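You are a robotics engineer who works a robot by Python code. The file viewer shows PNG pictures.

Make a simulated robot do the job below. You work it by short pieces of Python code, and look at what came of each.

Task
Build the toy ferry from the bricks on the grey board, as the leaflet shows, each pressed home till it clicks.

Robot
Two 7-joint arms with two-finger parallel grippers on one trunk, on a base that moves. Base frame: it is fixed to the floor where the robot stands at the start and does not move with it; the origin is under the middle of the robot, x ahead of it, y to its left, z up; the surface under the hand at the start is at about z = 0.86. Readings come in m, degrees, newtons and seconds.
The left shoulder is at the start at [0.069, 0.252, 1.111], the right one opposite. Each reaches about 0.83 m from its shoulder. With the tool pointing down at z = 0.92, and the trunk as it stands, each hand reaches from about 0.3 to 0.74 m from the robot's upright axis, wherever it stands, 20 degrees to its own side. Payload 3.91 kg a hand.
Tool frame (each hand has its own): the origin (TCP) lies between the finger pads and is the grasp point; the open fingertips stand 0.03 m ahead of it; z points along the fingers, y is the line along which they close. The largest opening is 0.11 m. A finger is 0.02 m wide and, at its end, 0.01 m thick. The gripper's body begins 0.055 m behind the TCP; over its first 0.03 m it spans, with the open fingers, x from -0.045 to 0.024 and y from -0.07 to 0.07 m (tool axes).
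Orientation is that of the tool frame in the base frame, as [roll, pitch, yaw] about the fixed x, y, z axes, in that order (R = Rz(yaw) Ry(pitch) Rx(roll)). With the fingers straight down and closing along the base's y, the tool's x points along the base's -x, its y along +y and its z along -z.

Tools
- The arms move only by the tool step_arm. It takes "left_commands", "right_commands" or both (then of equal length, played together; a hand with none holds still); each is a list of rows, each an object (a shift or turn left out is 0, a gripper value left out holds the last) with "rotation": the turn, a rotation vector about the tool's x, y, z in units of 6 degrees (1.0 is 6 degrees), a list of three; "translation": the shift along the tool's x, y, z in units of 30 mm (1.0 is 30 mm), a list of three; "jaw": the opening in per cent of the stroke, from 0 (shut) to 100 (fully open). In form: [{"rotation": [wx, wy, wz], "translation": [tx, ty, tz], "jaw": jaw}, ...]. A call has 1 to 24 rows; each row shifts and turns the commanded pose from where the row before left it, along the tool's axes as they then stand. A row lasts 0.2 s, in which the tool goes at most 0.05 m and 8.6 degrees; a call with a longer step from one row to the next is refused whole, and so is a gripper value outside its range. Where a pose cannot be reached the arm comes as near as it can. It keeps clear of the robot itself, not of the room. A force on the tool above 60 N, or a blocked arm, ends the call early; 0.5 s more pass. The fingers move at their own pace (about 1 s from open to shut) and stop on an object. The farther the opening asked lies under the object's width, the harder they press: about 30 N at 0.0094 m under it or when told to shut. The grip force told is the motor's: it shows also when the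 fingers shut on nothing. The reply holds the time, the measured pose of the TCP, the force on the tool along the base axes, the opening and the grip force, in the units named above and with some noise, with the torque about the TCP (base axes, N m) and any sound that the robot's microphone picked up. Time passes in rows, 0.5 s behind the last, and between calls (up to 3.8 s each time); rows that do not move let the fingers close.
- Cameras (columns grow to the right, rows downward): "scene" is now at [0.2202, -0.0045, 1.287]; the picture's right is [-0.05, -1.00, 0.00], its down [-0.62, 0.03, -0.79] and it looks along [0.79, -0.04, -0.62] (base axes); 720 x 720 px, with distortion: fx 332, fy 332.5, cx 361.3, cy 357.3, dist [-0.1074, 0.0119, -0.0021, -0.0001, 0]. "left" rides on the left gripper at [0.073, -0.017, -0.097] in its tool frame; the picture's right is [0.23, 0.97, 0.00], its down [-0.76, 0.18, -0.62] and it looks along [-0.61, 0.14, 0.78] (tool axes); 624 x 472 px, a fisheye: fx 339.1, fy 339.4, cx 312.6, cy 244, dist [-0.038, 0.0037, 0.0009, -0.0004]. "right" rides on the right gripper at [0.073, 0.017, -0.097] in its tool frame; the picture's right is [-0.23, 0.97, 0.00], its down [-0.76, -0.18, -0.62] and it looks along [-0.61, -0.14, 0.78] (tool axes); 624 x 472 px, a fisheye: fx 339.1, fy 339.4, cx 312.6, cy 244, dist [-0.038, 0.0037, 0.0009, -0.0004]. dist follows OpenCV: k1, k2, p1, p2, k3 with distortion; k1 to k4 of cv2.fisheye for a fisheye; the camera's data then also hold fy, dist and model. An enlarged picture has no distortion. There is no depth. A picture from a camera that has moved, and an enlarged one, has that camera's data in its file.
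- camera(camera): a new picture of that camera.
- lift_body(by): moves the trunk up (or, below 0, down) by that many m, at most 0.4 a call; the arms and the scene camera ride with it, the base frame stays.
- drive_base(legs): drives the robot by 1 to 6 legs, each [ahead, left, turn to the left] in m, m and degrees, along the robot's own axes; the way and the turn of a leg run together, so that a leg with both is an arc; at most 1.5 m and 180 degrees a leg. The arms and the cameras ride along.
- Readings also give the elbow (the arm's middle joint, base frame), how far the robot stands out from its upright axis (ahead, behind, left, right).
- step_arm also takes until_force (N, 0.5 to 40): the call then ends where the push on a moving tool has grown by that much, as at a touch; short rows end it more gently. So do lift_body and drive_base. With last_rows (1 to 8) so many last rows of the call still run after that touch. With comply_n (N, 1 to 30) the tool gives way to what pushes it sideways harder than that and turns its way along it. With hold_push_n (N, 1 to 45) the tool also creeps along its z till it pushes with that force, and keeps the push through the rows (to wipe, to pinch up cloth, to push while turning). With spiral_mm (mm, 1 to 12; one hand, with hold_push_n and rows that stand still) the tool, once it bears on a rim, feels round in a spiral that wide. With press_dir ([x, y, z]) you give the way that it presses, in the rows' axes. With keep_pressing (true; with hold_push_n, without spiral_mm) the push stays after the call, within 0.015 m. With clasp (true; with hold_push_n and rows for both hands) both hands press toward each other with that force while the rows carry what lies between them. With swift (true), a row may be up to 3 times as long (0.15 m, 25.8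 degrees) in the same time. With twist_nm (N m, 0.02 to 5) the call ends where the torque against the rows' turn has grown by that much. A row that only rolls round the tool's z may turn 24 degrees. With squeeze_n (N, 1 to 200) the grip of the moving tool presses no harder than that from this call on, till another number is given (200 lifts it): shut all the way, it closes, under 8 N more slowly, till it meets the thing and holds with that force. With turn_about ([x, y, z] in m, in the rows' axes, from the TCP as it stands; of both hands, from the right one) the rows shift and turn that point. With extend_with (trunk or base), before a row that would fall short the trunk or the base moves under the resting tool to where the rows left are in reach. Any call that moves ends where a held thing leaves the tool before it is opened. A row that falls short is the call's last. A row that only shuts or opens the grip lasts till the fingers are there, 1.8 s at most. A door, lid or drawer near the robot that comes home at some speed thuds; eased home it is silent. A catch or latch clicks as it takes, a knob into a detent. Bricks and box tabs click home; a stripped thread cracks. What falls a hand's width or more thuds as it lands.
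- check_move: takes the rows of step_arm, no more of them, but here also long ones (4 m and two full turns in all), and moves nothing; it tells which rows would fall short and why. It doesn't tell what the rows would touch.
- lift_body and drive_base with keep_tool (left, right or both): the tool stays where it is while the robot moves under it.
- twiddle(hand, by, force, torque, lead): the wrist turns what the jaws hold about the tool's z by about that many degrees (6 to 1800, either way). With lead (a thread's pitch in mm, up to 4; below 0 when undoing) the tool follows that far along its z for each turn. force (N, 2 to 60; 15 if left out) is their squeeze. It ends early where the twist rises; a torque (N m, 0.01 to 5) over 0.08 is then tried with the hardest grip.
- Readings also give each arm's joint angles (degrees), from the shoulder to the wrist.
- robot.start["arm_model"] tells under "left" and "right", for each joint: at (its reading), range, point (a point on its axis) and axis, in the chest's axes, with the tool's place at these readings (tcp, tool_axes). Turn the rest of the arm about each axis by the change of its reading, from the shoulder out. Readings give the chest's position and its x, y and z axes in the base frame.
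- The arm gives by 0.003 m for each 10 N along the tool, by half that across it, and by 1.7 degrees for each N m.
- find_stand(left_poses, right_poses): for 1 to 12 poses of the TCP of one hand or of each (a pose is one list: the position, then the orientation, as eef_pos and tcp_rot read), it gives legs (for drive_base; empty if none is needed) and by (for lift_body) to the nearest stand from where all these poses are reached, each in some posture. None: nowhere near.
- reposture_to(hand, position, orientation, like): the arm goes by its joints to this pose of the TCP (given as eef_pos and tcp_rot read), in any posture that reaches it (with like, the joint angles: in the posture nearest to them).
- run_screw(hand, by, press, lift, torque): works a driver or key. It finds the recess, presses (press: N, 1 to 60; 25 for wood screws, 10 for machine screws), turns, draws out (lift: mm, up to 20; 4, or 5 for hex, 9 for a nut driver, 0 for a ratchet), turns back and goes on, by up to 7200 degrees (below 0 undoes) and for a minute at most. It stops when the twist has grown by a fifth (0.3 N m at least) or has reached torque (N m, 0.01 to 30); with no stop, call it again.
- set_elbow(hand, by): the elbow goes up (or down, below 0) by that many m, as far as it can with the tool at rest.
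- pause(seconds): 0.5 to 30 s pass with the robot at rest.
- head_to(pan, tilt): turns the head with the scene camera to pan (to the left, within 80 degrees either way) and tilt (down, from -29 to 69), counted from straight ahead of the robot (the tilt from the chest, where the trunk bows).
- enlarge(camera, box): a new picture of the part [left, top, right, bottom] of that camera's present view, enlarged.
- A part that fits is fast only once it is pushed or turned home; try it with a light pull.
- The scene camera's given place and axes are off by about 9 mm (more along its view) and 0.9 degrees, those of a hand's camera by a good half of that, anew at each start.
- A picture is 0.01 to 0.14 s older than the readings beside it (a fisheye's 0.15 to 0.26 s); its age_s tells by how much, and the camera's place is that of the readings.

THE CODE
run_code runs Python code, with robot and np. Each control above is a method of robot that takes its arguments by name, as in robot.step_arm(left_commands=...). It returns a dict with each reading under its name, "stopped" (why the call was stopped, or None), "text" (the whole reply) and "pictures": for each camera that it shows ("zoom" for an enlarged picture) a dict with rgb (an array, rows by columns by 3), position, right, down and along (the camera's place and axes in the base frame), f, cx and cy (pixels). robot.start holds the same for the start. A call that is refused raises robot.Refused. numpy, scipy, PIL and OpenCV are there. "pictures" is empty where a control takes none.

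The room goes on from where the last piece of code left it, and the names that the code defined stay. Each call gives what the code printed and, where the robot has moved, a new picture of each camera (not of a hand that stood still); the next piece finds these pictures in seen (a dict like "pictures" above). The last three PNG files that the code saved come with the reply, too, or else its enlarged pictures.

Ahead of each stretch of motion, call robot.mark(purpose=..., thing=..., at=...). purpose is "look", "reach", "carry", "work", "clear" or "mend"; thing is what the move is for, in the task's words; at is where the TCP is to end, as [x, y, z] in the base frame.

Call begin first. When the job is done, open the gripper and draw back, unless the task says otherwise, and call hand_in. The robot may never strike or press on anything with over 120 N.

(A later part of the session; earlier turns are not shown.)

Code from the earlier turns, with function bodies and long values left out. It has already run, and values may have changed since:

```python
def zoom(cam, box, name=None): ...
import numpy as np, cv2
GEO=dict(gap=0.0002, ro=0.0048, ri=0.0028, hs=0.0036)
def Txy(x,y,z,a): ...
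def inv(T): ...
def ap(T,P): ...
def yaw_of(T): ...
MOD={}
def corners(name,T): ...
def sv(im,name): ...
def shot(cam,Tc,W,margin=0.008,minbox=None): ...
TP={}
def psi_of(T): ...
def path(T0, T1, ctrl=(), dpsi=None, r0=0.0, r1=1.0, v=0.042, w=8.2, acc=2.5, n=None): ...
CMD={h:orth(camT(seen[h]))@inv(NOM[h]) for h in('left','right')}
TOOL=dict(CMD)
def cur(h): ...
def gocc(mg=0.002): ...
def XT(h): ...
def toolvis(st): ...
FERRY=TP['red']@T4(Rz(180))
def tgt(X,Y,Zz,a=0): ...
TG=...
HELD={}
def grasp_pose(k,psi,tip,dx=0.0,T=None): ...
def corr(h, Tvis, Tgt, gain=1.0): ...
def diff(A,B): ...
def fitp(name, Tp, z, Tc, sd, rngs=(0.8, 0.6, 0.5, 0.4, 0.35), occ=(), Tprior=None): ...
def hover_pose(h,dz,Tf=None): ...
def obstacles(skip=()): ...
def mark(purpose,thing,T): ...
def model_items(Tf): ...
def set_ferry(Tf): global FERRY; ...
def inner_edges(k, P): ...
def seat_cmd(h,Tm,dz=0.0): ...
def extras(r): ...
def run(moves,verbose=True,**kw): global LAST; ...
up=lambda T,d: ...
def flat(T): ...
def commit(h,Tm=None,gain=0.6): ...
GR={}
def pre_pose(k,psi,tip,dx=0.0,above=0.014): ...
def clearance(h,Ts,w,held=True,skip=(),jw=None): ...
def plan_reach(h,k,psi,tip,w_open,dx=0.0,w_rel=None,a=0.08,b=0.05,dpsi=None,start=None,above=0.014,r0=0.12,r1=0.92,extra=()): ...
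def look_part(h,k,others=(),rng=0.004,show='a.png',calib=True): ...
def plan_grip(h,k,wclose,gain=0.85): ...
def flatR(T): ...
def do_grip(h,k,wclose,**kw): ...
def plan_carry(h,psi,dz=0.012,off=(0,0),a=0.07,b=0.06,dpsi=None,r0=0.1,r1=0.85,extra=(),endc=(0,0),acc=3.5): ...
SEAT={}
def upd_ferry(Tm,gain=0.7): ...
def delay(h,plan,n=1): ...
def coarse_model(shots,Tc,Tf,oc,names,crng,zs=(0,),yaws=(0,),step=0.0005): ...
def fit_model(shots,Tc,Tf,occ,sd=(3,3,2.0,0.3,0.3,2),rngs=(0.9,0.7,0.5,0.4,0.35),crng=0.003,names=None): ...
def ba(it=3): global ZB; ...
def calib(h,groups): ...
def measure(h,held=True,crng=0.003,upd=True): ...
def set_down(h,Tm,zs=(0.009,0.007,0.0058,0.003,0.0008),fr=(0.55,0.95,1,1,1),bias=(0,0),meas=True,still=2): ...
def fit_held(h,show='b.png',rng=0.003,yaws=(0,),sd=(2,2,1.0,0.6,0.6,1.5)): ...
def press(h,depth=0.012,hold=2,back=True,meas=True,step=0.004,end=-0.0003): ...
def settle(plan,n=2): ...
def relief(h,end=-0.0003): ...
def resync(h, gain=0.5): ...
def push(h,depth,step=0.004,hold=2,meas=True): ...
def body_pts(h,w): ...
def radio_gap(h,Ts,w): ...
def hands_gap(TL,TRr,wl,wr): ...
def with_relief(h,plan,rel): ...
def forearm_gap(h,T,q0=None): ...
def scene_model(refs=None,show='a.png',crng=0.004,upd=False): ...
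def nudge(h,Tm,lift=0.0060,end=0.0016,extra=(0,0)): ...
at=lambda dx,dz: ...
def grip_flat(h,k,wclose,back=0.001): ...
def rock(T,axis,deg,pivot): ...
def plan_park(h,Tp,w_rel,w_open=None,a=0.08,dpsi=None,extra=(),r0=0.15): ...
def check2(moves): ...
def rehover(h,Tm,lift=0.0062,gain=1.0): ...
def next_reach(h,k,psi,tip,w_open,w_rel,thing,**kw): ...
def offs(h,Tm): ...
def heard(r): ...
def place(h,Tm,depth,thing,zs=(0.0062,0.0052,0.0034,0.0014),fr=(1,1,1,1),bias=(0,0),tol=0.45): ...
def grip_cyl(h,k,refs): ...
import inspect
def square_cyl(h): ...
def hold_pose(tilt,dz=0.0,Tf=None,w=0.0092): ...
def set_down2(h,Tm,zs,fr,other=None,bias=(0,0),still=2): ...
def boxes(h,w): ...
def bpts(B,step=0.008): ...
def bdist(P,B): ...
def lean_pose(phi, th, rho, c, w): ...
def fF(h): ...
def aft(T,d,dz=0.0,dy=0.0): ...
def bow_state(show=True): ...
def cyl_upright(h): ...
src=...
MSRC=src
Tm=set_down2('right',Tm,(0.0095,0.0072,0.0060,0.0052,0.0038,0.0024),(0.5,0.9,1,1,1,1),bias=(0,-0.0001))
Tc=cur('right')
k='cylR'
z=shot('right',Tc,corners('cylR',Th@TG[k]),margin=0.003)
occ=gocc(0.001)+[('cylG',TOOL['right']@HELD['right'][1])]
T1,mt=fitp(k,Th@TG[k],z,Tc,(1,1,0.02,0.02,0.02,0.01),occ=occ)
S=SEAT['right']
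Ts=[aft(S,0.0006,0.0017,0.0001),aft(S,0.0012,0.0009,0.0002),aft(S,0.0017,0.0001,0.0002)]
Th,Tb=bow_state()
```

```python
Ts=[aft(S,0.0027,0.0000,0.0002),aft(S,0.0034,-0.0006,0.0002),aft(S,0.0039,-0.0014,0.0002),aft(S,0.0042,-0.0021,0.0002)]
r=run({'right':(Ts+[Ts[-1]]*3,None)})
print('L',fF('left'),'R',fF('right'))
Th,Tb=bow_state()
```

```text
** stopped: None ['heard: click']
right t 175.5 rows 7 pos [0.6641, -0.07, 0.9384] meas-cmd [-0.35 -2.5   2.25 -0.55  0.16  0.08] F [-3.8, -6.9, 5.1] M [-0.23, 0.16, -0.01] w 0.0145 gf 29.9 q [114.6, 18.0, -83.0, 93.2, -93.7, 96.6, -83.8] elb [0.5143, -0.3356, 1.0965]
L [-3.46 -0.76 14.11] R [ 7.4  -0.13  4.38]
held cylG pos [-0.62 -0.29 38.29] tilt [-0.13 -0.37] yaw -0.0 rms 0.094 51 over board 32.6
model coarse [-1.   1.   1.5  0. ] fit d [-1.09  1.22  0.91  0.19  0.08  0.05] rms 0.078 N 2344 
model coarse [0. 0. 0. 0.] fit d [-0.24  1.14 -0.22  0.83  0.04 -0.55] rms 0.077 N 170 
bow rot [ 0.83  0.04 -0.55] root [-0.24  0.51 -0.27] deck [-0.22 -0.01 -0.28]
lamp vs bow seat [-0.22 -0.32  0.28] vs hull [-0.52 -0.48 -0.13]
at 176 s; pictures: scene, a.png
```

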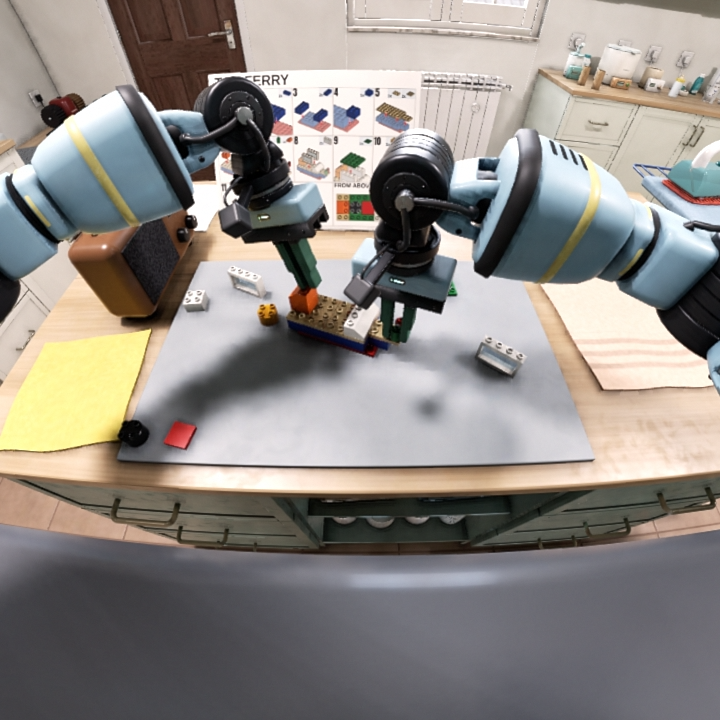

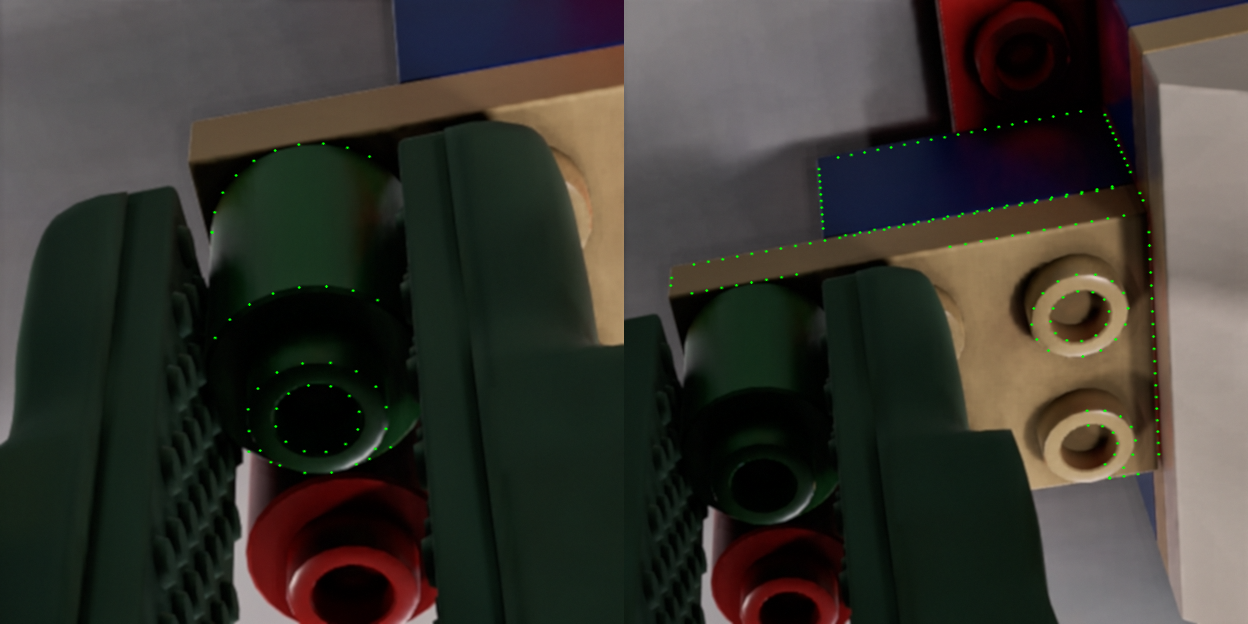

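```python
print(GEO); m=MOD['winL']; print({k:(v if np.isscalar(v) else (np.shape(v) if not isinstance(v,list) else len(v))) for k,v in m.items()})
for key in m:
    if key in('boxes','solids','hulls','parts'): print(key,m[key])
import re
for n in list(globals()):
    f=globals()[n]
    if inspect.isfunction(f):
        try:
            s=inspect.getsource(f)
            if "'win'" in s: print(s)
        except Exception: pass
sv(zoom('scene',[470,325,540,385])['rgb'],'a.png'); sv(zoom('scene',[218,255,278,305])['rgb'],'b.png'); sv(zoom('right',[60,230,190,330])['rgb'],'c.png')
```

```text
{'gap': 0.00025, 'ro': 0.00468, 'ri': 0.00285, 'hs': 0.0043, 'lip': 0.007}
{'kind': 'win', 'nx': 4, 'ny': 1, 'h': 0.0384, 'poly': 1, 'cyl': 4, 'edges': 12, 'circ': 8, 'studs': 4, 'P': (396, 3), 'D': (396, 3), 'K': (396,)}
at 176 s; pictures: a.png, b.png, c.png
```

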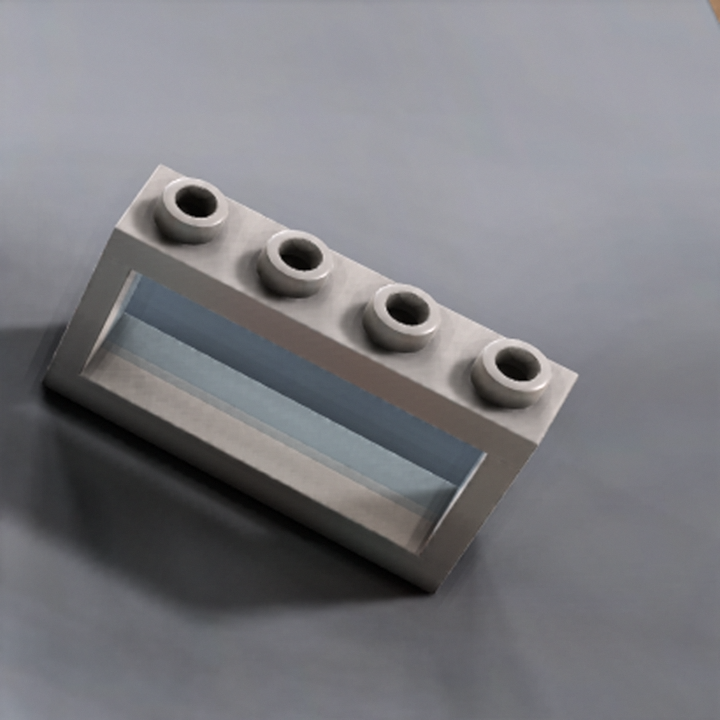

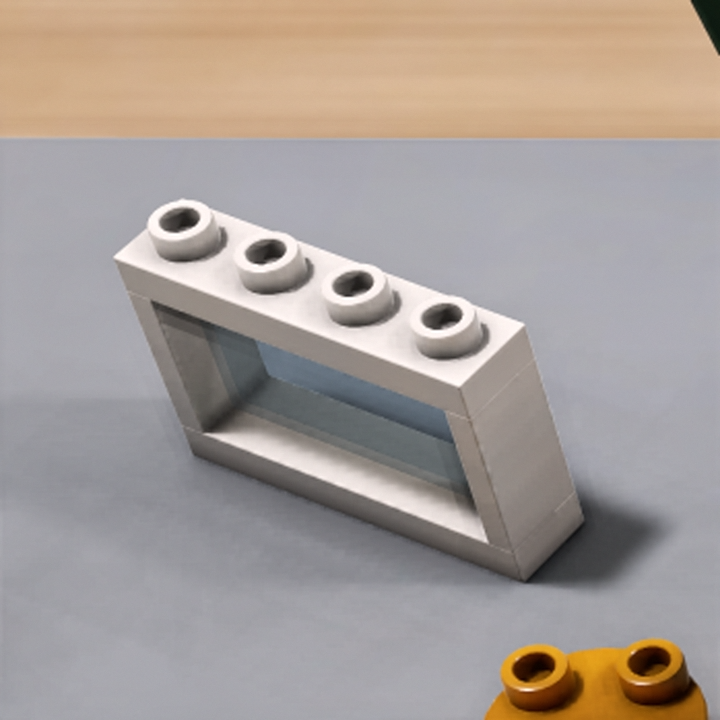

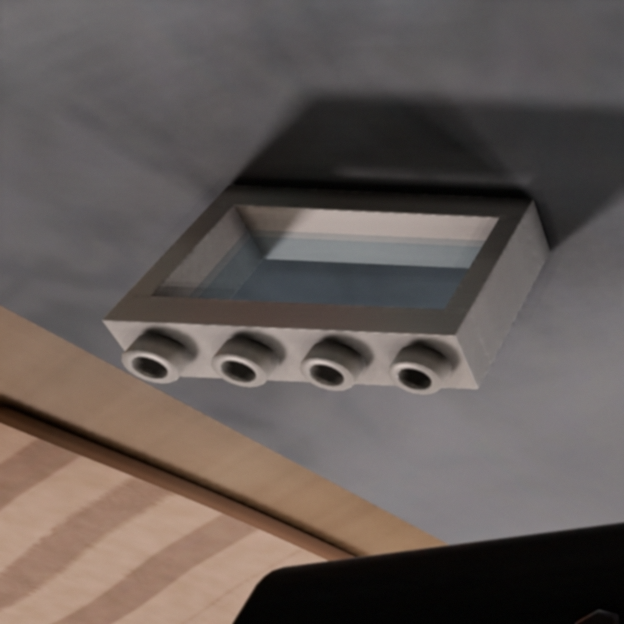

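```python
TG['winL']=Txy(-0.016,0.024,0.032,0); TG['winR']=Txy(-0.016,-0.024,0.032,0)
rel=[aft(S,0.0031,-0.0010,0.0002),aft(S,0.0008,0.0001,0.0001)]
commit('right')
pr=plan_reach('right','winR',yaw_of(TP['winR'])-180,0.024,0.034,w_rel=0.025,start=rel[-1],a=0.08,b=0.04,above=0.012,r0=0.25,r1=0.92)
pr=with_relief('right',pr,rel+[rel[-1]])
print(clearance('right',pr[0],0.0143,held=False,jw=pr[1]))
L2=CMD['left']; Lr=[up(L2,0.003),up(L2,0.0078)]
Tp=pre_pose('winL',yaw_of(TP['winL']),0.024,0.0,0.012)
TL=path(Lr[-1],Tp,ctrl=[Lr[-1][:3,3]+[0,0,0.025],Lr[-1][:3,3]+[0.005,0.01,0.04],Tp[:3,3]+[0,0,0.04]],r0=0.1,r1=0.95)
jl=[None]*len(TL); jl[2]=0.018; jl[4]=0.027; jl[6]=0.034
pl=([L2]*2+Lr+TL,[None]*4+jl)
for T,j in zip(*pl): print('L',T[:3,3].round(4),round(psi_of(T),1),np.degrees(np.arccos(-T[2,2])).round(1),j)
for T,j in zip(*pr): print('R',T[:3,3].round(4),round(psi_of(T),1),j)
print(clearance('left',pl[0],0.009,held=False,jw=pl[1])); print(hands_gap(pl[0],pr[0],0.02,0.025)); print(radio_gap('left',pl[0],0.034)); print(forearm_gap('left',Tp),forearm_gap('left',grasp_pose('winL',*GR['winL'])))
print(check2({'left':pl,'right':pr}))
```

```text
rows 20 clear 0:cylR 3:cylR 3:cylR 3:cylR 21:cylG 36:cylG 40:cylG 42:cylR 46:cylR 50:cylR 56:cylR 57:winR 53:winR 48:winR 44:winR 41:winR 36:winR 30:winR 21:winR 14:winR
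every row is in reach
0:cylR 0:cylR 0:cylR 3:cylR 3:cylR 3:cylR 21:cylG 36:cylG 40:cylG 42:cylR 46:cylR 50:cylR 56:cylR 57:winR 53:winR 48:winR 44:winR 41:winR 36:winR 30:winR 21:winR 14:winR
L [0.7428 0.0492 0.9688] -29.6 18.1 None
L [0.7428 0.0492 0.9688] -29.6 18.1 None
L [0.7428 0.0492 0.9718] -29.6 18.1 None
L [0.7428 0.0492 0.9766] -29.6 18.1 None
L [0.7432 0.0498 0.9847] -29.6 18.1 None
L [0.7486 0.0572 0.9965] -27.1 17.6 None
L [0.7569 0.0677 1.0004] -20.5 16.2 0.018
L [0.7642 0.0768 1.001 ] -13.9 14.8 None
L [0.7708 0.085  1.0005] -7.3 13.4 0.027
L [0.777  0.0926 0.9993] -0.7 12.0 None
L [0.783  0.0999 0.9976] 5.8 10.6 0.034
L [0.7888 0.1069 0.9956] 12.4 9.2 None
L [0.7946 0.1138 0.9931] 19.0 7.8 None
L [0.8003 0.1208 0.9902] 25.6 6.4 None
L [0.8062 0.1278 0.9867] 32.2 5.0 None
L [0.8123 0.1351 0.9824] 38.7 3.6 None
L [0.8186 0.1426 0.9768] 45.3 2.2 None
L [0.8253 0.1506 0.9685] 51.9 0.8 None
L [0.8292 0.1551 0.9603] 55.8 0.0 None
L [0.8304 0.1565 0.9524] 55.8 0.0 None
R [ 0.6639 -0.0685  0.9373] -29.7 None
R [ 0.6627 -0.0704  0.9384] -29.7 None
R [ 0.6627 -0.0704  0.9384] -29.7 None
R [ 0.6627 -0.0704  0.9384] -29.7 0.025
R [ 0.6627 -0.0704  0.9462] -29.7 None
R [ 0.6617 -0.0735  0.9693] -29.7 None
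R [ 0.6565 -0.0913  0.989 ] -33.3 None
R [ 0.6532 -0.1026  0.9928] -40.9 None
R [ 0.6503 -0.1126  0.9944] -48.5 None
R [ 0.6476 -0.1217  0.9949] -56.2 None
R [ 0.645  -0.1303  0.9948] -63.8 None
R [ 0.6426 -0.1385  0.9941] -71.4 None
R [ 0.6403 -0.1466  0.9931] -79.0 None
R [ 0.6379 -0.1545  0.9917] -86.7 None
R [ 0.6356 -0.1624  0.9899] -94.3 None
R [ 0.6332 -0.1704  0.9877] -101.9 None
R [ 0.6308 -0.1787  0.985 ] -109.5 None
R [ 0.6283 -0.1873  0.9817] -117.1 None
R [ 0.6255 -0.1966  0.9772] -124.8 None
R [ 0.6225 -0.2069  0.9705] -132.4 0.034
R [ 0.6197 -0.2164  0.9599] -135.3 None
R [ 0.6191 -0.2183  0.9524] -135.3 None
0:slopeO 0:slopeO 0:slopeO 0:slopeO 3:slopeO 12:slopeO 20:slopeO 26:slopeO 30:slopeO 31:slopeO 31:slopeO 32:slopeO 36:slopeO 44:slopeO 45:winL 41:winL 36:winL 29:winL 21:winL 14:winL
[38, 40, 40, 41, 42, 51, 77, 94, 92, 89, 87, 88, 92, 100, 112, 128, 148, 174, 195, 207, 216, 218]
[182, 182, 183, 184, 185, 182, 174, 168, 163, 153, 145, 138, 131, 126, 121, 117, 112, 104, 99, 97]
(np.float64(0.0), array([123.,  27., -93.,  65., -86.,  91., -78.]), array([0.597, 0.359, 1.137]), 'axis to radio mm', 144) (np.float64(0.0), array([120.,  27., -93.,  66., -88.,  88., -77.]), array([0.598, 0.36 , 1.121]), 'axis to radio mm', 131)
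every row is in reach
at 176 s; pictures: scene
```

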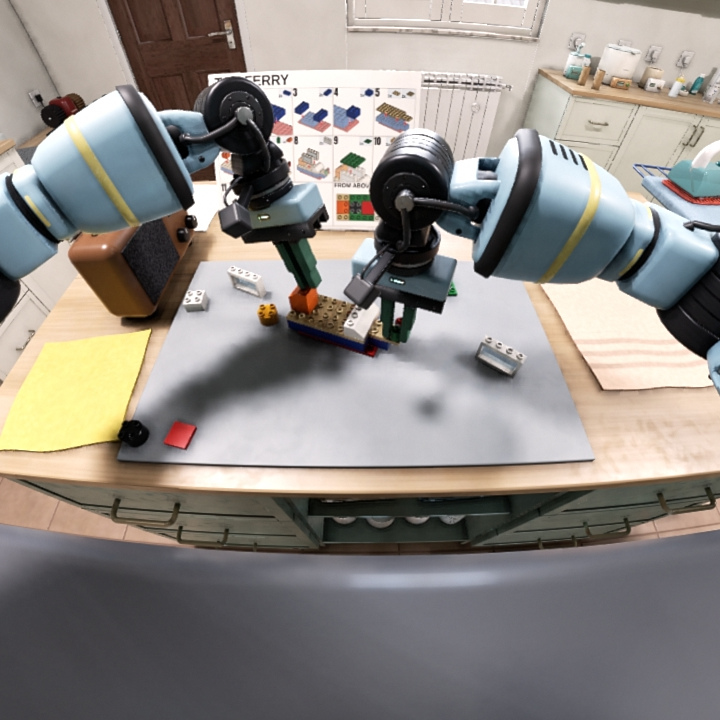

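```python
pl=([L2]*4+Lr+TL,[None]*6+jl)
mark('reach','the two window frames',grasp_pose('winL',*GR['winL']))
r=run({'left':settle(pl,2),'right':settle(pr,2)})
T1=look_part('left','winL',calib=False,show='a.png'); resync('left',0.6)
T2=look_part('right','winR',calib=False,show='b.png'); resync('right',0.5)
sv(zoom('scene',[280,275,420,375])['rgb'],'c.png')
```

```text
left t 181.2 rows 24 pos [0.8303, 0.1559, 0.9549] meas-cmd [-0.06 -0.63  2.52  0.03 -0.14 -0.01] F [0.3, 0.5, -0.2] M [0.01, 0.02, -0.02] w 0.0338 gf 0.1 q [123.0, 26.7, -93.5, 65.6, -85.9, 90.4, -77.5] elb [0.6002, 0.3586, 1.1392]
right t 181.2 rows 24 pos [0.6192, -0.2191, 0.9526] meas-cmd [ 0.05 -0.81  0.22 -0.   -0.14  0.26] F [0.3, -0.8, -0.6] M [0.02, 0.01, 0.02] w 0.0343 gf 0.0 q [115.2, 43.9, -81.4, 110.2, -90.1, 96.8, 13.2] elb [0.4298, -0.4617, 1.1095]
part winL seen-map [ 0.12  0.4   0.97 -0.02 -0.04 -0.1 ] rms 0.064 319 | tool-cmd [-0.21 -0.47  2.6  -0.05 -0.08  0.12]
part winR seen-map [-0.66  0.68  0.78 -0.08  0.01 -0.03] rms 0.066 314 | tool-cmd [ 0.39 -0.76  0.23  0.02 -0.16  0.07]
at 181 s; pictures: scene, right, left, a.png, b.png, c.png
```

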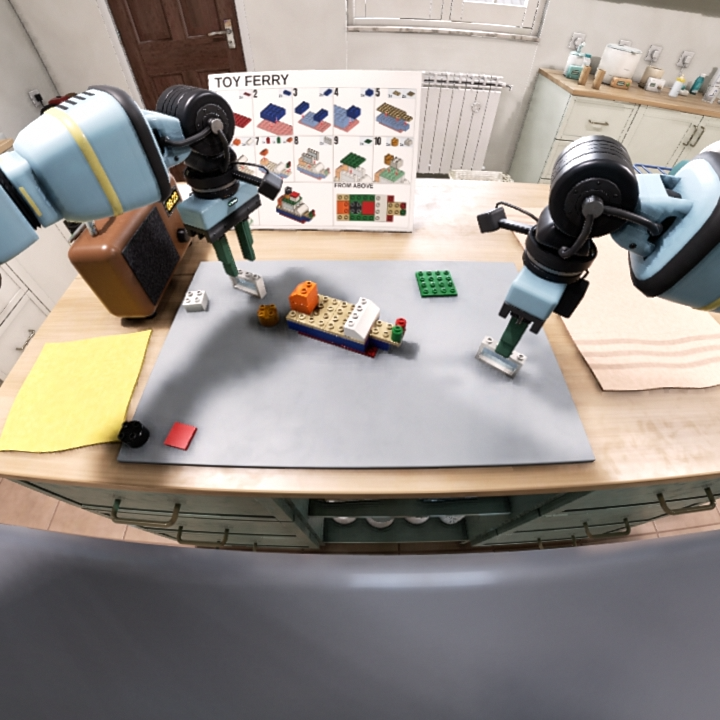

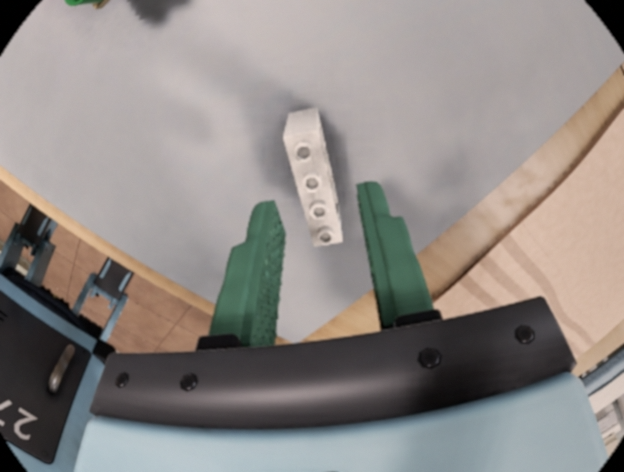

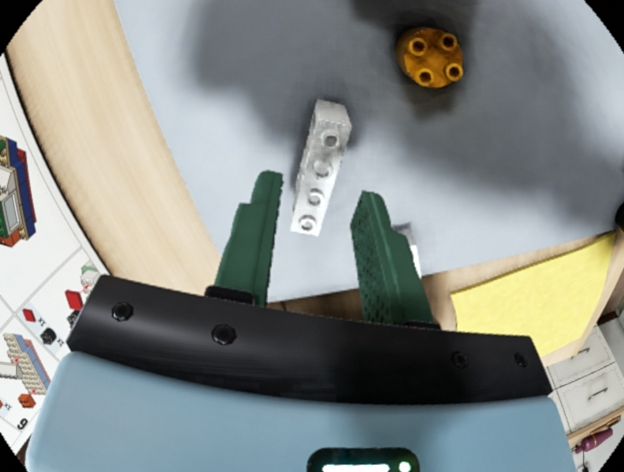

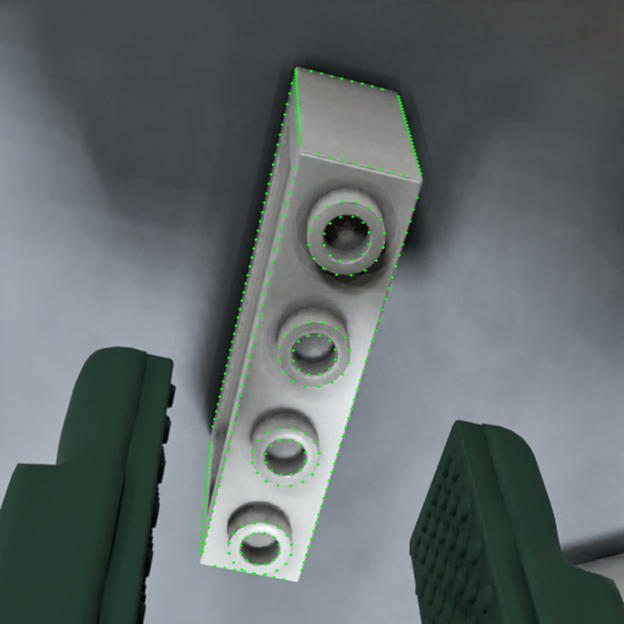

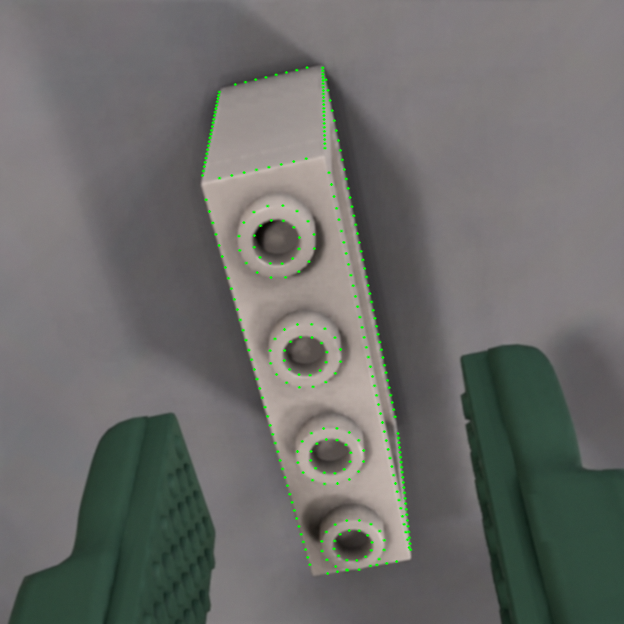

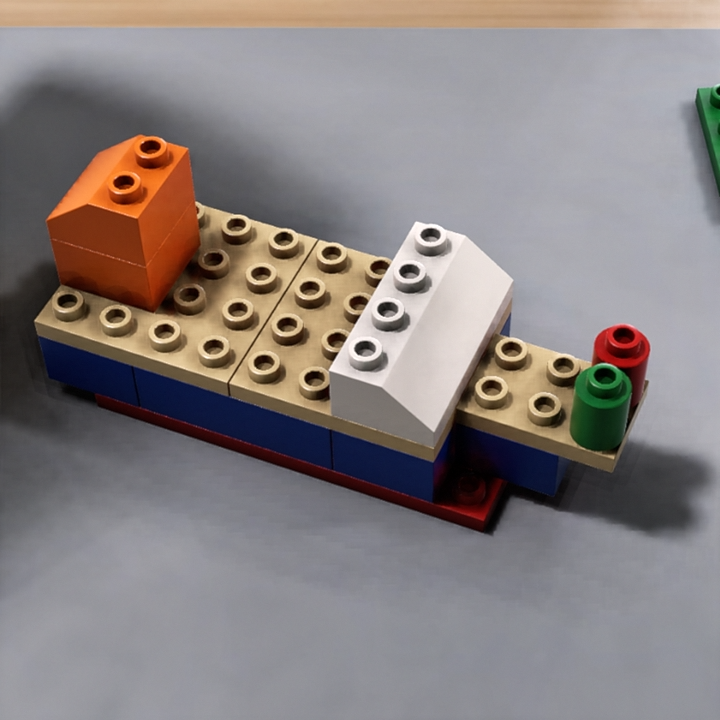

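```python
resync('left',0.7)
TsL,jL,HL=plan_grip('left','winL',0.003); TsR,jR,HR=plan_grip('right','winR',0.003)
n=max(len(TsL),len(TsR))
def padto(Ts,j,n): d=n-len(Ts); return Ts[:-1]+[Ts[-1]]*(d+1), j[:-1]+[None]*d+[j[-1]]
TsL,jL=padto(TsL,jL,n); TsR,jR=padto(TsR,jR,n)
r=run({'left':settle((TsL,jL),1),'right':settle((TsR,jR),1)})
HELD['left']=('winL',HL); HELD['right']=('winR',HR)
a=fit_held('left',show=None,sd=(2,2,1.0,1.5,1.5,1.5)); b=fit_held('right',show=None,sd=(2,2,1.0,1.5,1.5,1.5)); sv(np.hstack([a,b]),'a.png')
Tf=scene_model(show=None)
```

```text
grip clear 13:winL 8:winL 8:winL 8:winL
grip clear 12:winR 8:winR 7:winR 7:winR
left t 183.3 rows 6 pos [0.832, 0.159, 0.9217] meas-cmd [ 1.46  1.84 -0.6   0.08 -0.06  0.2 ] F [0.3, -0.7, 0.5] M [0.02, 0.0, -0.02] w 0.0143 gf 29.6 q [120.1, 26.9, -94.2, 65.6, -87.4, 87.5, -77.7] elb [0.5976, 0.3593, 1.1226]
right t 183.3 rows 6 pos [0.6177, -0.2178, 0.9211] meas-cmd [-0.49 -0.63 -1.39 -0.   -0.14  0.22] F [-0.4, -0.2, 0.5] M [0.0, -0.02, -0.04] w 0.0143 gf 29.6 q [112.0, 44.1, -82.9, 110.7, -93.5, 94.1, 13.3] elb [0.427, -0.4604, 1.0911]
held winL pos [ 1.65 -0.06 53.22] tilt [-0.1   0.08] yaw 0.23 rms 0.072 203 over board 0.3
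held winR pos [ 0.46 -0.11 53.05] tilt [ 0.36 -0.3 ] yaw 0.1 rms 0.067 203 over board 0.6
model coarse [ 0.5 -1.   1.5  0. ] fit d [-0.11 -0.11  0.58  0.14  0.11  0.14] rms 0.098 N 2382
at 183 s; pictures: scene, right, left, a.png
```

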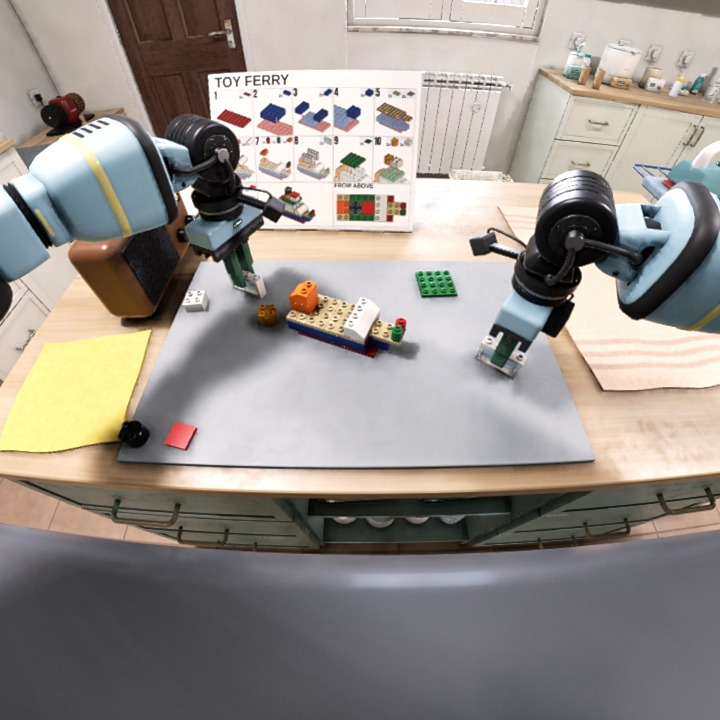

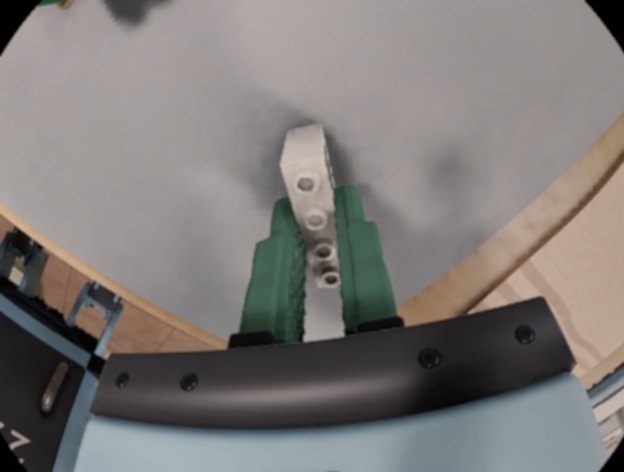

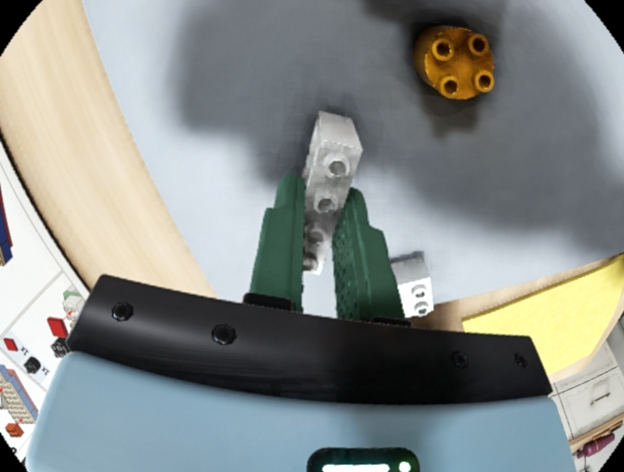

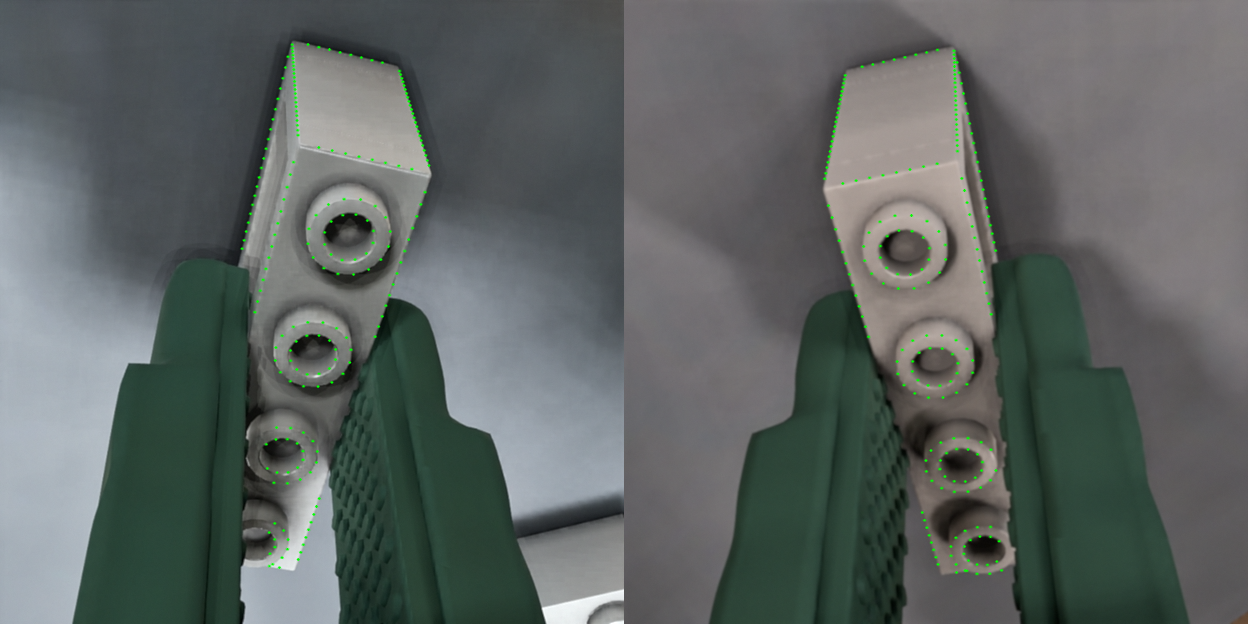

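```python
def fcoord(h,Ts):
    k,H=HELD[h]
    for T in Ts: print((ap(inv(FERRY),(T@H)[:3,3])*1000).round(1),round(psi_of(T),1))
resync('left',0.6)
Ts=plan_carry('left',60.5,dz=0.012,off=(-0.003,0.005),a=0.06,b=0.025,endc=(-0.008,0.016),extra=[ap(FERRY,[-0.10,0.058,0.065+0.053])])
fcoord('left',Ts); print(hands_gap(Ts,[CMD['right']],0.0143,0.0143))
```

```text
rows 9 clear 34:yellow 33:yellow 32:yellow 27:slopeO 15:slopeO 12:slopeO 9:slopeO 4:slopeW 2:slopeW
every row is in reach
[-193.9   23.2    6.6] 55.7
[-191.6   23.9   23.2] 55.7
[-173.7   28.9   43.3] 56.3
[-137.4   36.4   55.7] 57.5
[-98.8  41.4  60.9] 58.9
[-59.7  42.5  61.7] 60.0
[-32.3  38.8  57.6] 60.4
[-20.6  32.   48.5] 60.4
[-18.9  29.1  44. ] 60.4
[219, 217, 201, 165, 127, 88, 61, 49, 49]
at 183 s; pictures: scene
```

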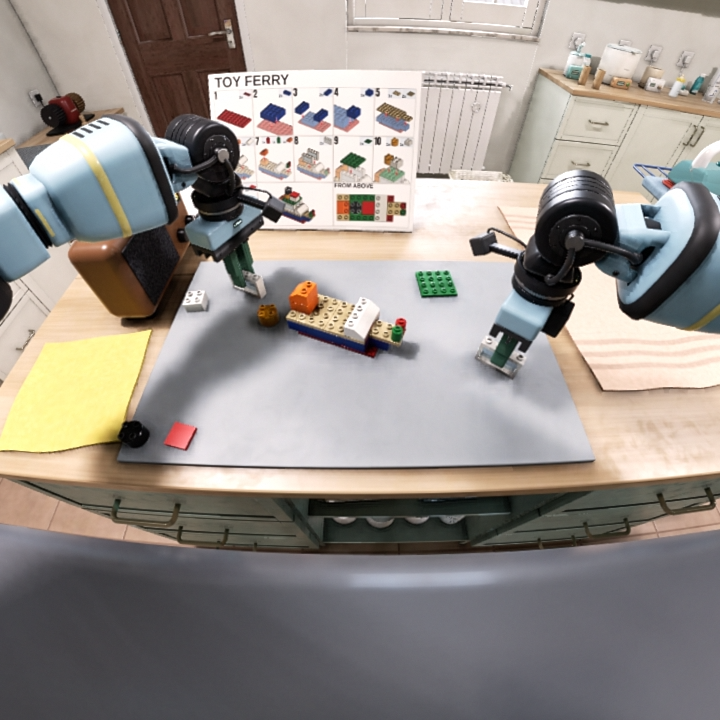

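```python
Ts=plan_carry('left',60.5,dz=0.012,off=(-0.005,0.005),a=0.06,b=0.025,endc=(-0.008,0.018),extra=[ap(FERRY,[-0.10,0.060,0.065+0.053])])
mark('carry','window frame, port side',hover_pose('left',0))
r=run({'left':settle((Ts,None),4)})
Tm=measure('left')
```

```text
rows 9 clear 34:yellow 33:yellow 33:yellow 28:slopeO 16:slopeO 13:slopeO 9:slopeO 6:slopeW 4:slopeW
every row is in reach
left t 186.0 rows 13 pos [0.7495, 0.0051, 0.9639] meas-cmd [-0.53 -0.37 -1.01 -0.06 -0.31 -0.36] F [-0.2, -0.7, -0.7] M [-0.01, 0.04, 0.01] w 0.0143 gf 30.0 q [124.2, 13.1, -91.0, 73.3, -85.2, 91.4, -51.8] elb [0.6092, 0.2798, 1.1431]
held winL pos [ 1.4   0.18 53.38] tilt [ 0.1  -0.15] yaw 0.41 rms 0.079 205 over board 43.2
model coarse [-1.  0.  0.  0.] fit d [-0.97  0.28  0.57  0.11  0.04 -0.14] rms 0.232 N 1527   <<< POOR FIT
model coarse [0. 0. 0. 0.] fit d [-0.01 -0.14  0.06 -0.09 -0.03  0.03] rms 0.106 N 2290 
>> held vs seat (ferry axes): mm [-4.05  4.55 10.51] tilt [-0.07 -0.11] yaw -0.31 | tool-cmd [-0.37  0.16 -0.69 -0.28 -0.17 -0.23]
at 186 s; pictures: scene, left, a.png
```

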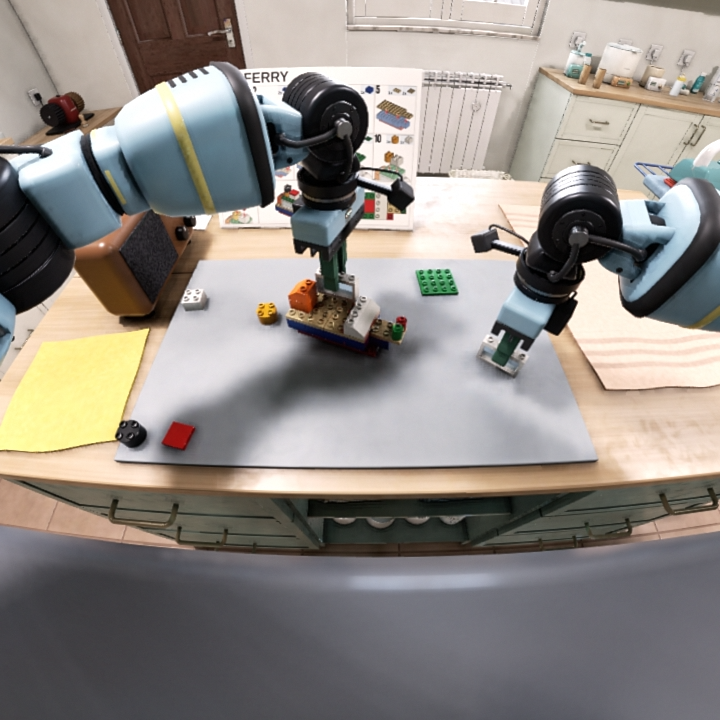

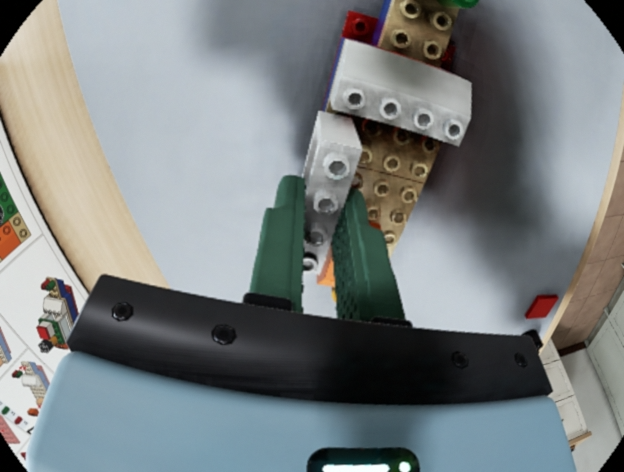

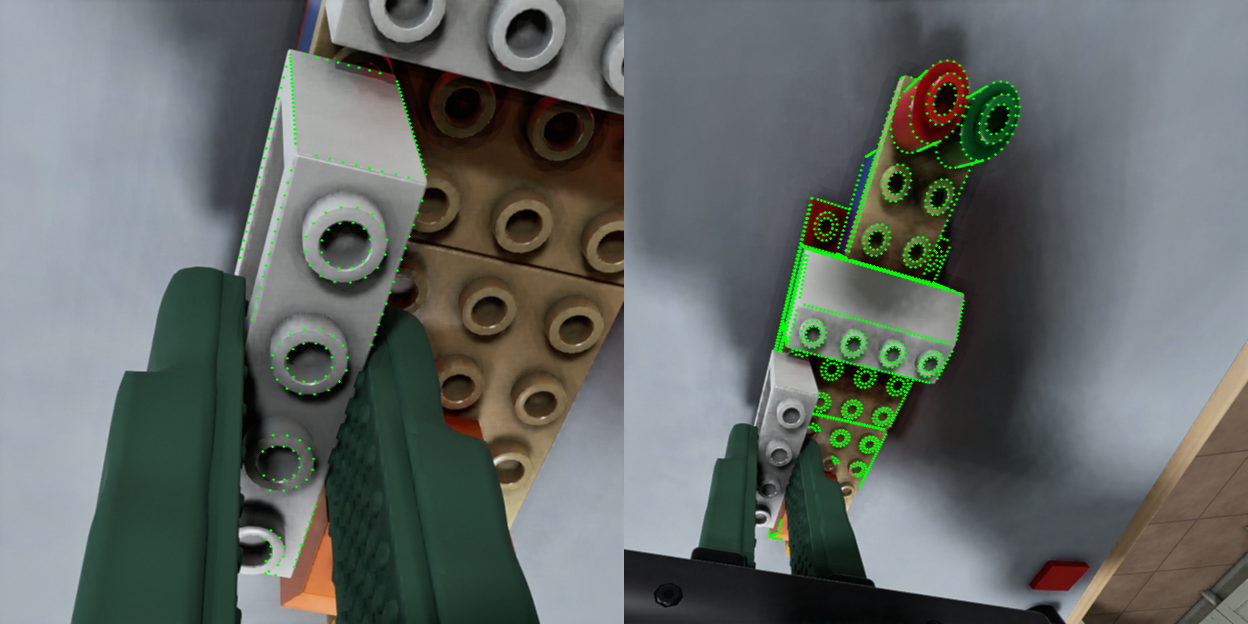

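```python
Tm=place('left',Tm,0.008,'window frame, port side',zs=(0.009,0.0072,0.0062,0.0054,0.0036,0.0018),fr=(0.5,0.9,1,1,1,1),bias=(-0.0001,0),tol=0.45)
```

```text
left t 187.7 rows 8 pos [0.7436, 0.0028, 0.9578] meas-cmd [-0.4  -1.5   2.21  0.09 -0.33 -0.09] F [0.4, 0.2, 3.9] M [-0.04, 0.03, -0.01] w 0.0143 gf 30.0 q [123.8, 13.0, -91.4, 74.6, -85.6, 91.1, -49.9] elb [0.6106, 0.2831, 1.1376]
held winL pos [ 1.19  0.34 53.44] tilt [ 0.32 -0.32] yaw 0.36 rms 0.07 190 over board 37.2
model coarse [1.  0.  1.5 0. ] fit d [ 0.76  0.35  1.35  0.15  0.12 -0.28] rms 0.216 N 1470   <<< POOR FIT
model coarse [0. 0. 0. 0.] fit d [ 0.03 -0.19 -0.07 -0.03 -0.12  0.11] rms 0.099 N 2043 
>> held vs seat (ferry axes): mm [-0.35  0.26  3.87] tilt [0.47 0.19] yaw 0.43 | tool-cmd [-0.53 -1.36  2.74 -0.06 -0.3   0.1 ]
** stopped: None ['heard: click']
left t 188.8 rows 5 pos [0.7438, 0.004, 0.9538] meas-cmd [-0.2  -0.3   8.01 -0.07 -0.   -0.09] F [0.5, 1.1, 14.3] M [-0.02, 0.06, -0.02] w 0.0143 gf 29.6 q [123.2, 13.1, -91.4, 74.4, -85.8, 90.7, -50.2] elb [0.6074, 0.2821, 1.1392]
mean force [-0.3, 1.18, 15.41]
held winL pos [ 0.88  0.66 53.59] tilt [ 0.64 -0.71] yaw 0.3 rms 0.076 185 over board 32.0
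model coarse [1. 1. 0. 0.] fit d [0.91 0.85 0.58 0.05 0.05 0.13] rms 0.212 N 1422   <<< POOR FIT
model coarse [0. 0. 0. 0.] fit d [ 0.01 -0.17 -0.01 -0.01 -0.1   0.1 ] rms 0.101 N 2111 
>> held vs seat (ferry axes): mm [-0.81 -0.72 -0.6 ] tilt [0.49 0.65] yaw 0.16 | tool-cmd [-0.49 -1.37  7.44 -0.29 -0.01  0.07]
at 189 s; pictures: scene, left, a.png
```

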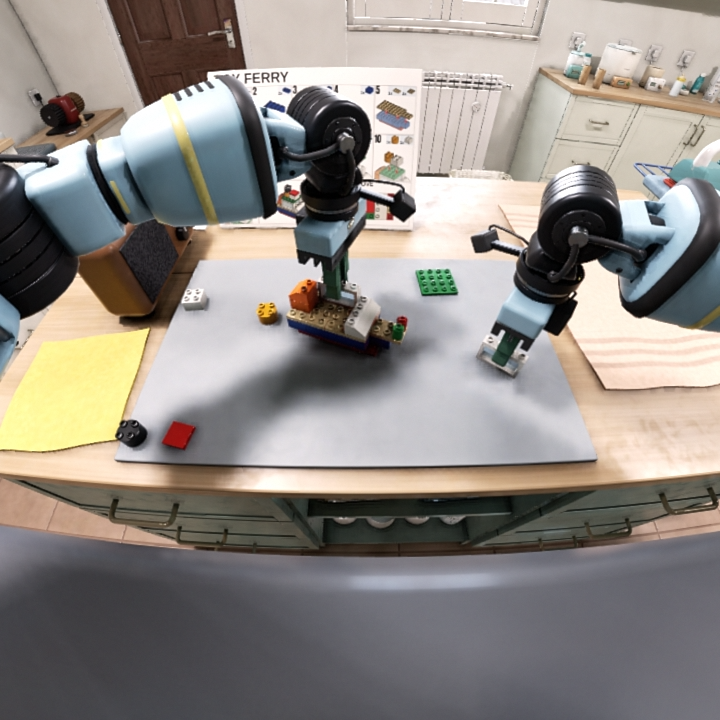

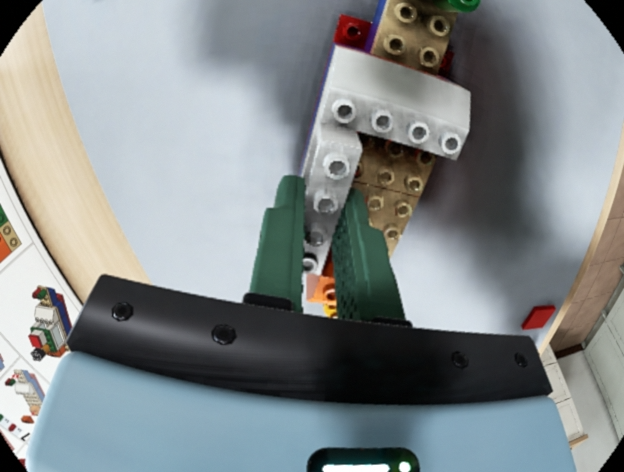

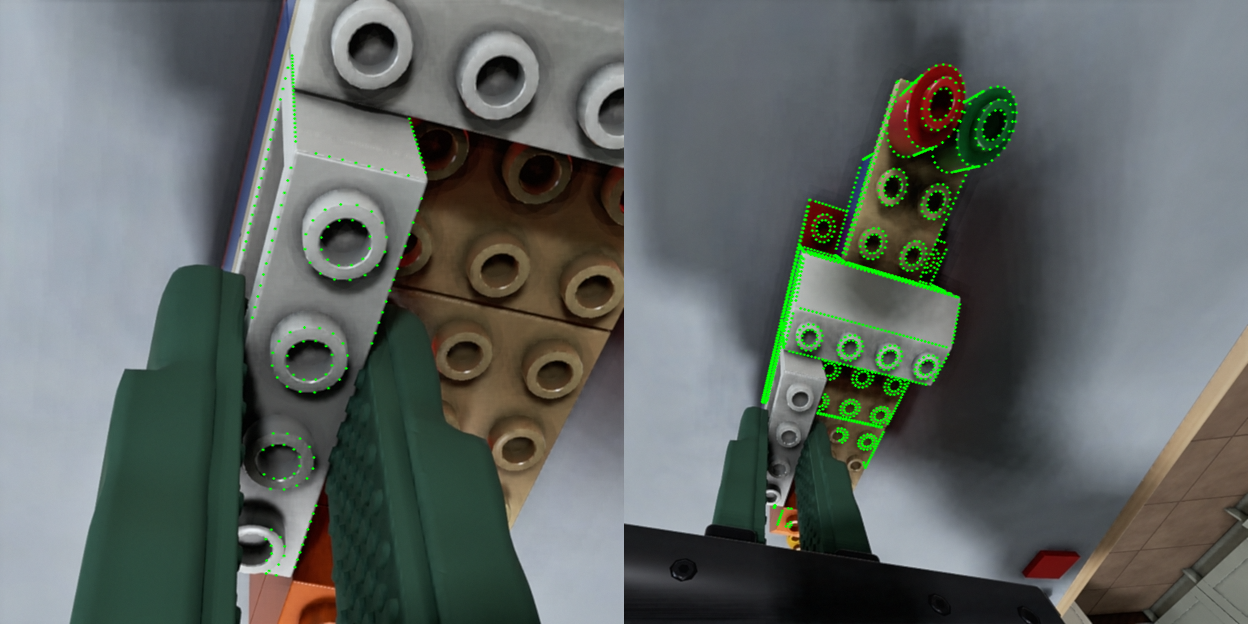

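```python
commit('left')
pl=next_reach('left','white22',yaw_of(TP['white22']),0.0105,0.048,0.026,'',a=0.085,b=0.05,above=0.012,r0=0.25,r1=0.9)
for T,j in zip(*pl): print('L',(ap(inv(FERRY),ap(T,[0,0,0.032]))*1000).round(1),round(psi_of(T),1),j)
print('radio',radio_gap('left',pl[0]+[grasp_pose('white22',*GR['white22'])],0.048)); print(forearm_gap('left',pl[0][-1]),forearm_gap('left',grasp_pose('white22',*GR['white22'])))
resync('right',0.6)
Ts=plan_carry('right',-119.5,dz=0.012,off=(-0.005,-0.005),a=0.08,b=0.03,endc=(-0.006,-0.024),extra=[ap(FERRY,[0.10,-0.05,0.085+0.053])])
fcoord('right',Ts)
for d in (3,4,5,6,7): print(d,hands_gap(pl[0],[CMD['right']]*d+Ts,0.04,0.0143))
print(hands_gap([grasp_pose('white22',*GR['white22'])],[hover_pose('right',0)],0.04,0.0143))
```

```text
rows 12 clear 4:winL 4:winL 4:winL 4:winL 17:winL 31:slopeO 32:slopeO 54:slopeO 61:white22 36:white22 21:white22 14:white22
every row is in reach
L [-19.   23.8  50. ] 60.6 None
L [-19.   23.8  53.8] 60.6 None
L [-19.   23.8  53.8] 60.6 0.026
L [-19.1  23.7  61.8] 60.6 None
L [-23.6  22.5  85.1] 60.6 None
L [-55.9  13.6 104.1] 60.6 None
L [-94.4   2.9 104.6] 64.5 None
L [-132.5   -7.6   98.8] 70.3 0.033744
L [-169.9  -18.    89.2] 76.8 0.040256
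L [-206.3  -28.1   76.1] 82.8 None
L [-240.6  -37.6   57.9] 87.3 0.048
L [-256.9  -42.1   41.2] 87.5 None
L [-258.9  -42.6   33.5] 87.5 None
radio [260, 260, 260, 261, 258, 229, 192, 154, 118, 81, 39, 22, 20, 20]
(np.float64(0.0), array([122.,  42., -93.,  79., -87.,  89., -48.]), array([0.567, 0.441, 1.125]), 'axis to radio mm', 102) (np.float64(0.0), array([120.,  42., -94.,  79., -89.,  87., -48.]), array([0.567, 0.44 , 1.115]), 'axis to radio mm', 88)
rows 12 clear 107:tan23 105:tan23 93:cylR 63:cylR 31:cylG 16:cylG 17:cylG 16:slopeW 12:slopeW 4:slopeW 1:slopeW 4:slopeW
right hand would fall short: row 7, 8, 9, 10, 11 (row 7: the arm would meet the other arm; short by 0.034 m and 2.0 degrees; the last pose is in reach with the trunk moved by -0.2 m; with extend_with the robot looks for a place from which the rows are in reach)
[235.6  24.9   6.7] -135.2
[234.3  24.2  22.8] -135.2
[222.5  18.6  45.7] -134.5
[191.6   5.5  62.3] -132.4
[157.1  -7.2  69.9] -129.8
[121.3 -18.7  73.3] -126.9
[ 85.  -28.6  74. ] -124.1
[ 48.2 -36.4  72.3] -121.6
[ 11.2 -41.1  67.5] -119.8
[-14.2 -39.6  59.4] -119.8
[-21.3 -32.   48.2] -119.8
[-20.7 -28.7  44. ] -119.8
3 [46, 46, 46, 46, 51, 70, 77, 79, 84, 88, 87, 65, 42, 36, 35]
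4 [46, 46, 46, 47, 50, 81, 110, 116, 118, 123, 124, 103, 67, 42, 36, 35]
5 [46, 46, 46, 47, 51, 85, 122, 149, 154, 157, 159, 140, 105, 67, 42, 36, 35]
6 [46, 46, 46, 47, 51, 87, 125, 162, 187, 193, 194, 175, 142, 105, 67, 42, 36, 35]
7 [46, 46, 46, 47, 51, 87, 126, 164, 201, 226, 230, 210, 177, 142, 105, 67, 42, 36, 35]
[42]
at 189 s; pictures: scene
```

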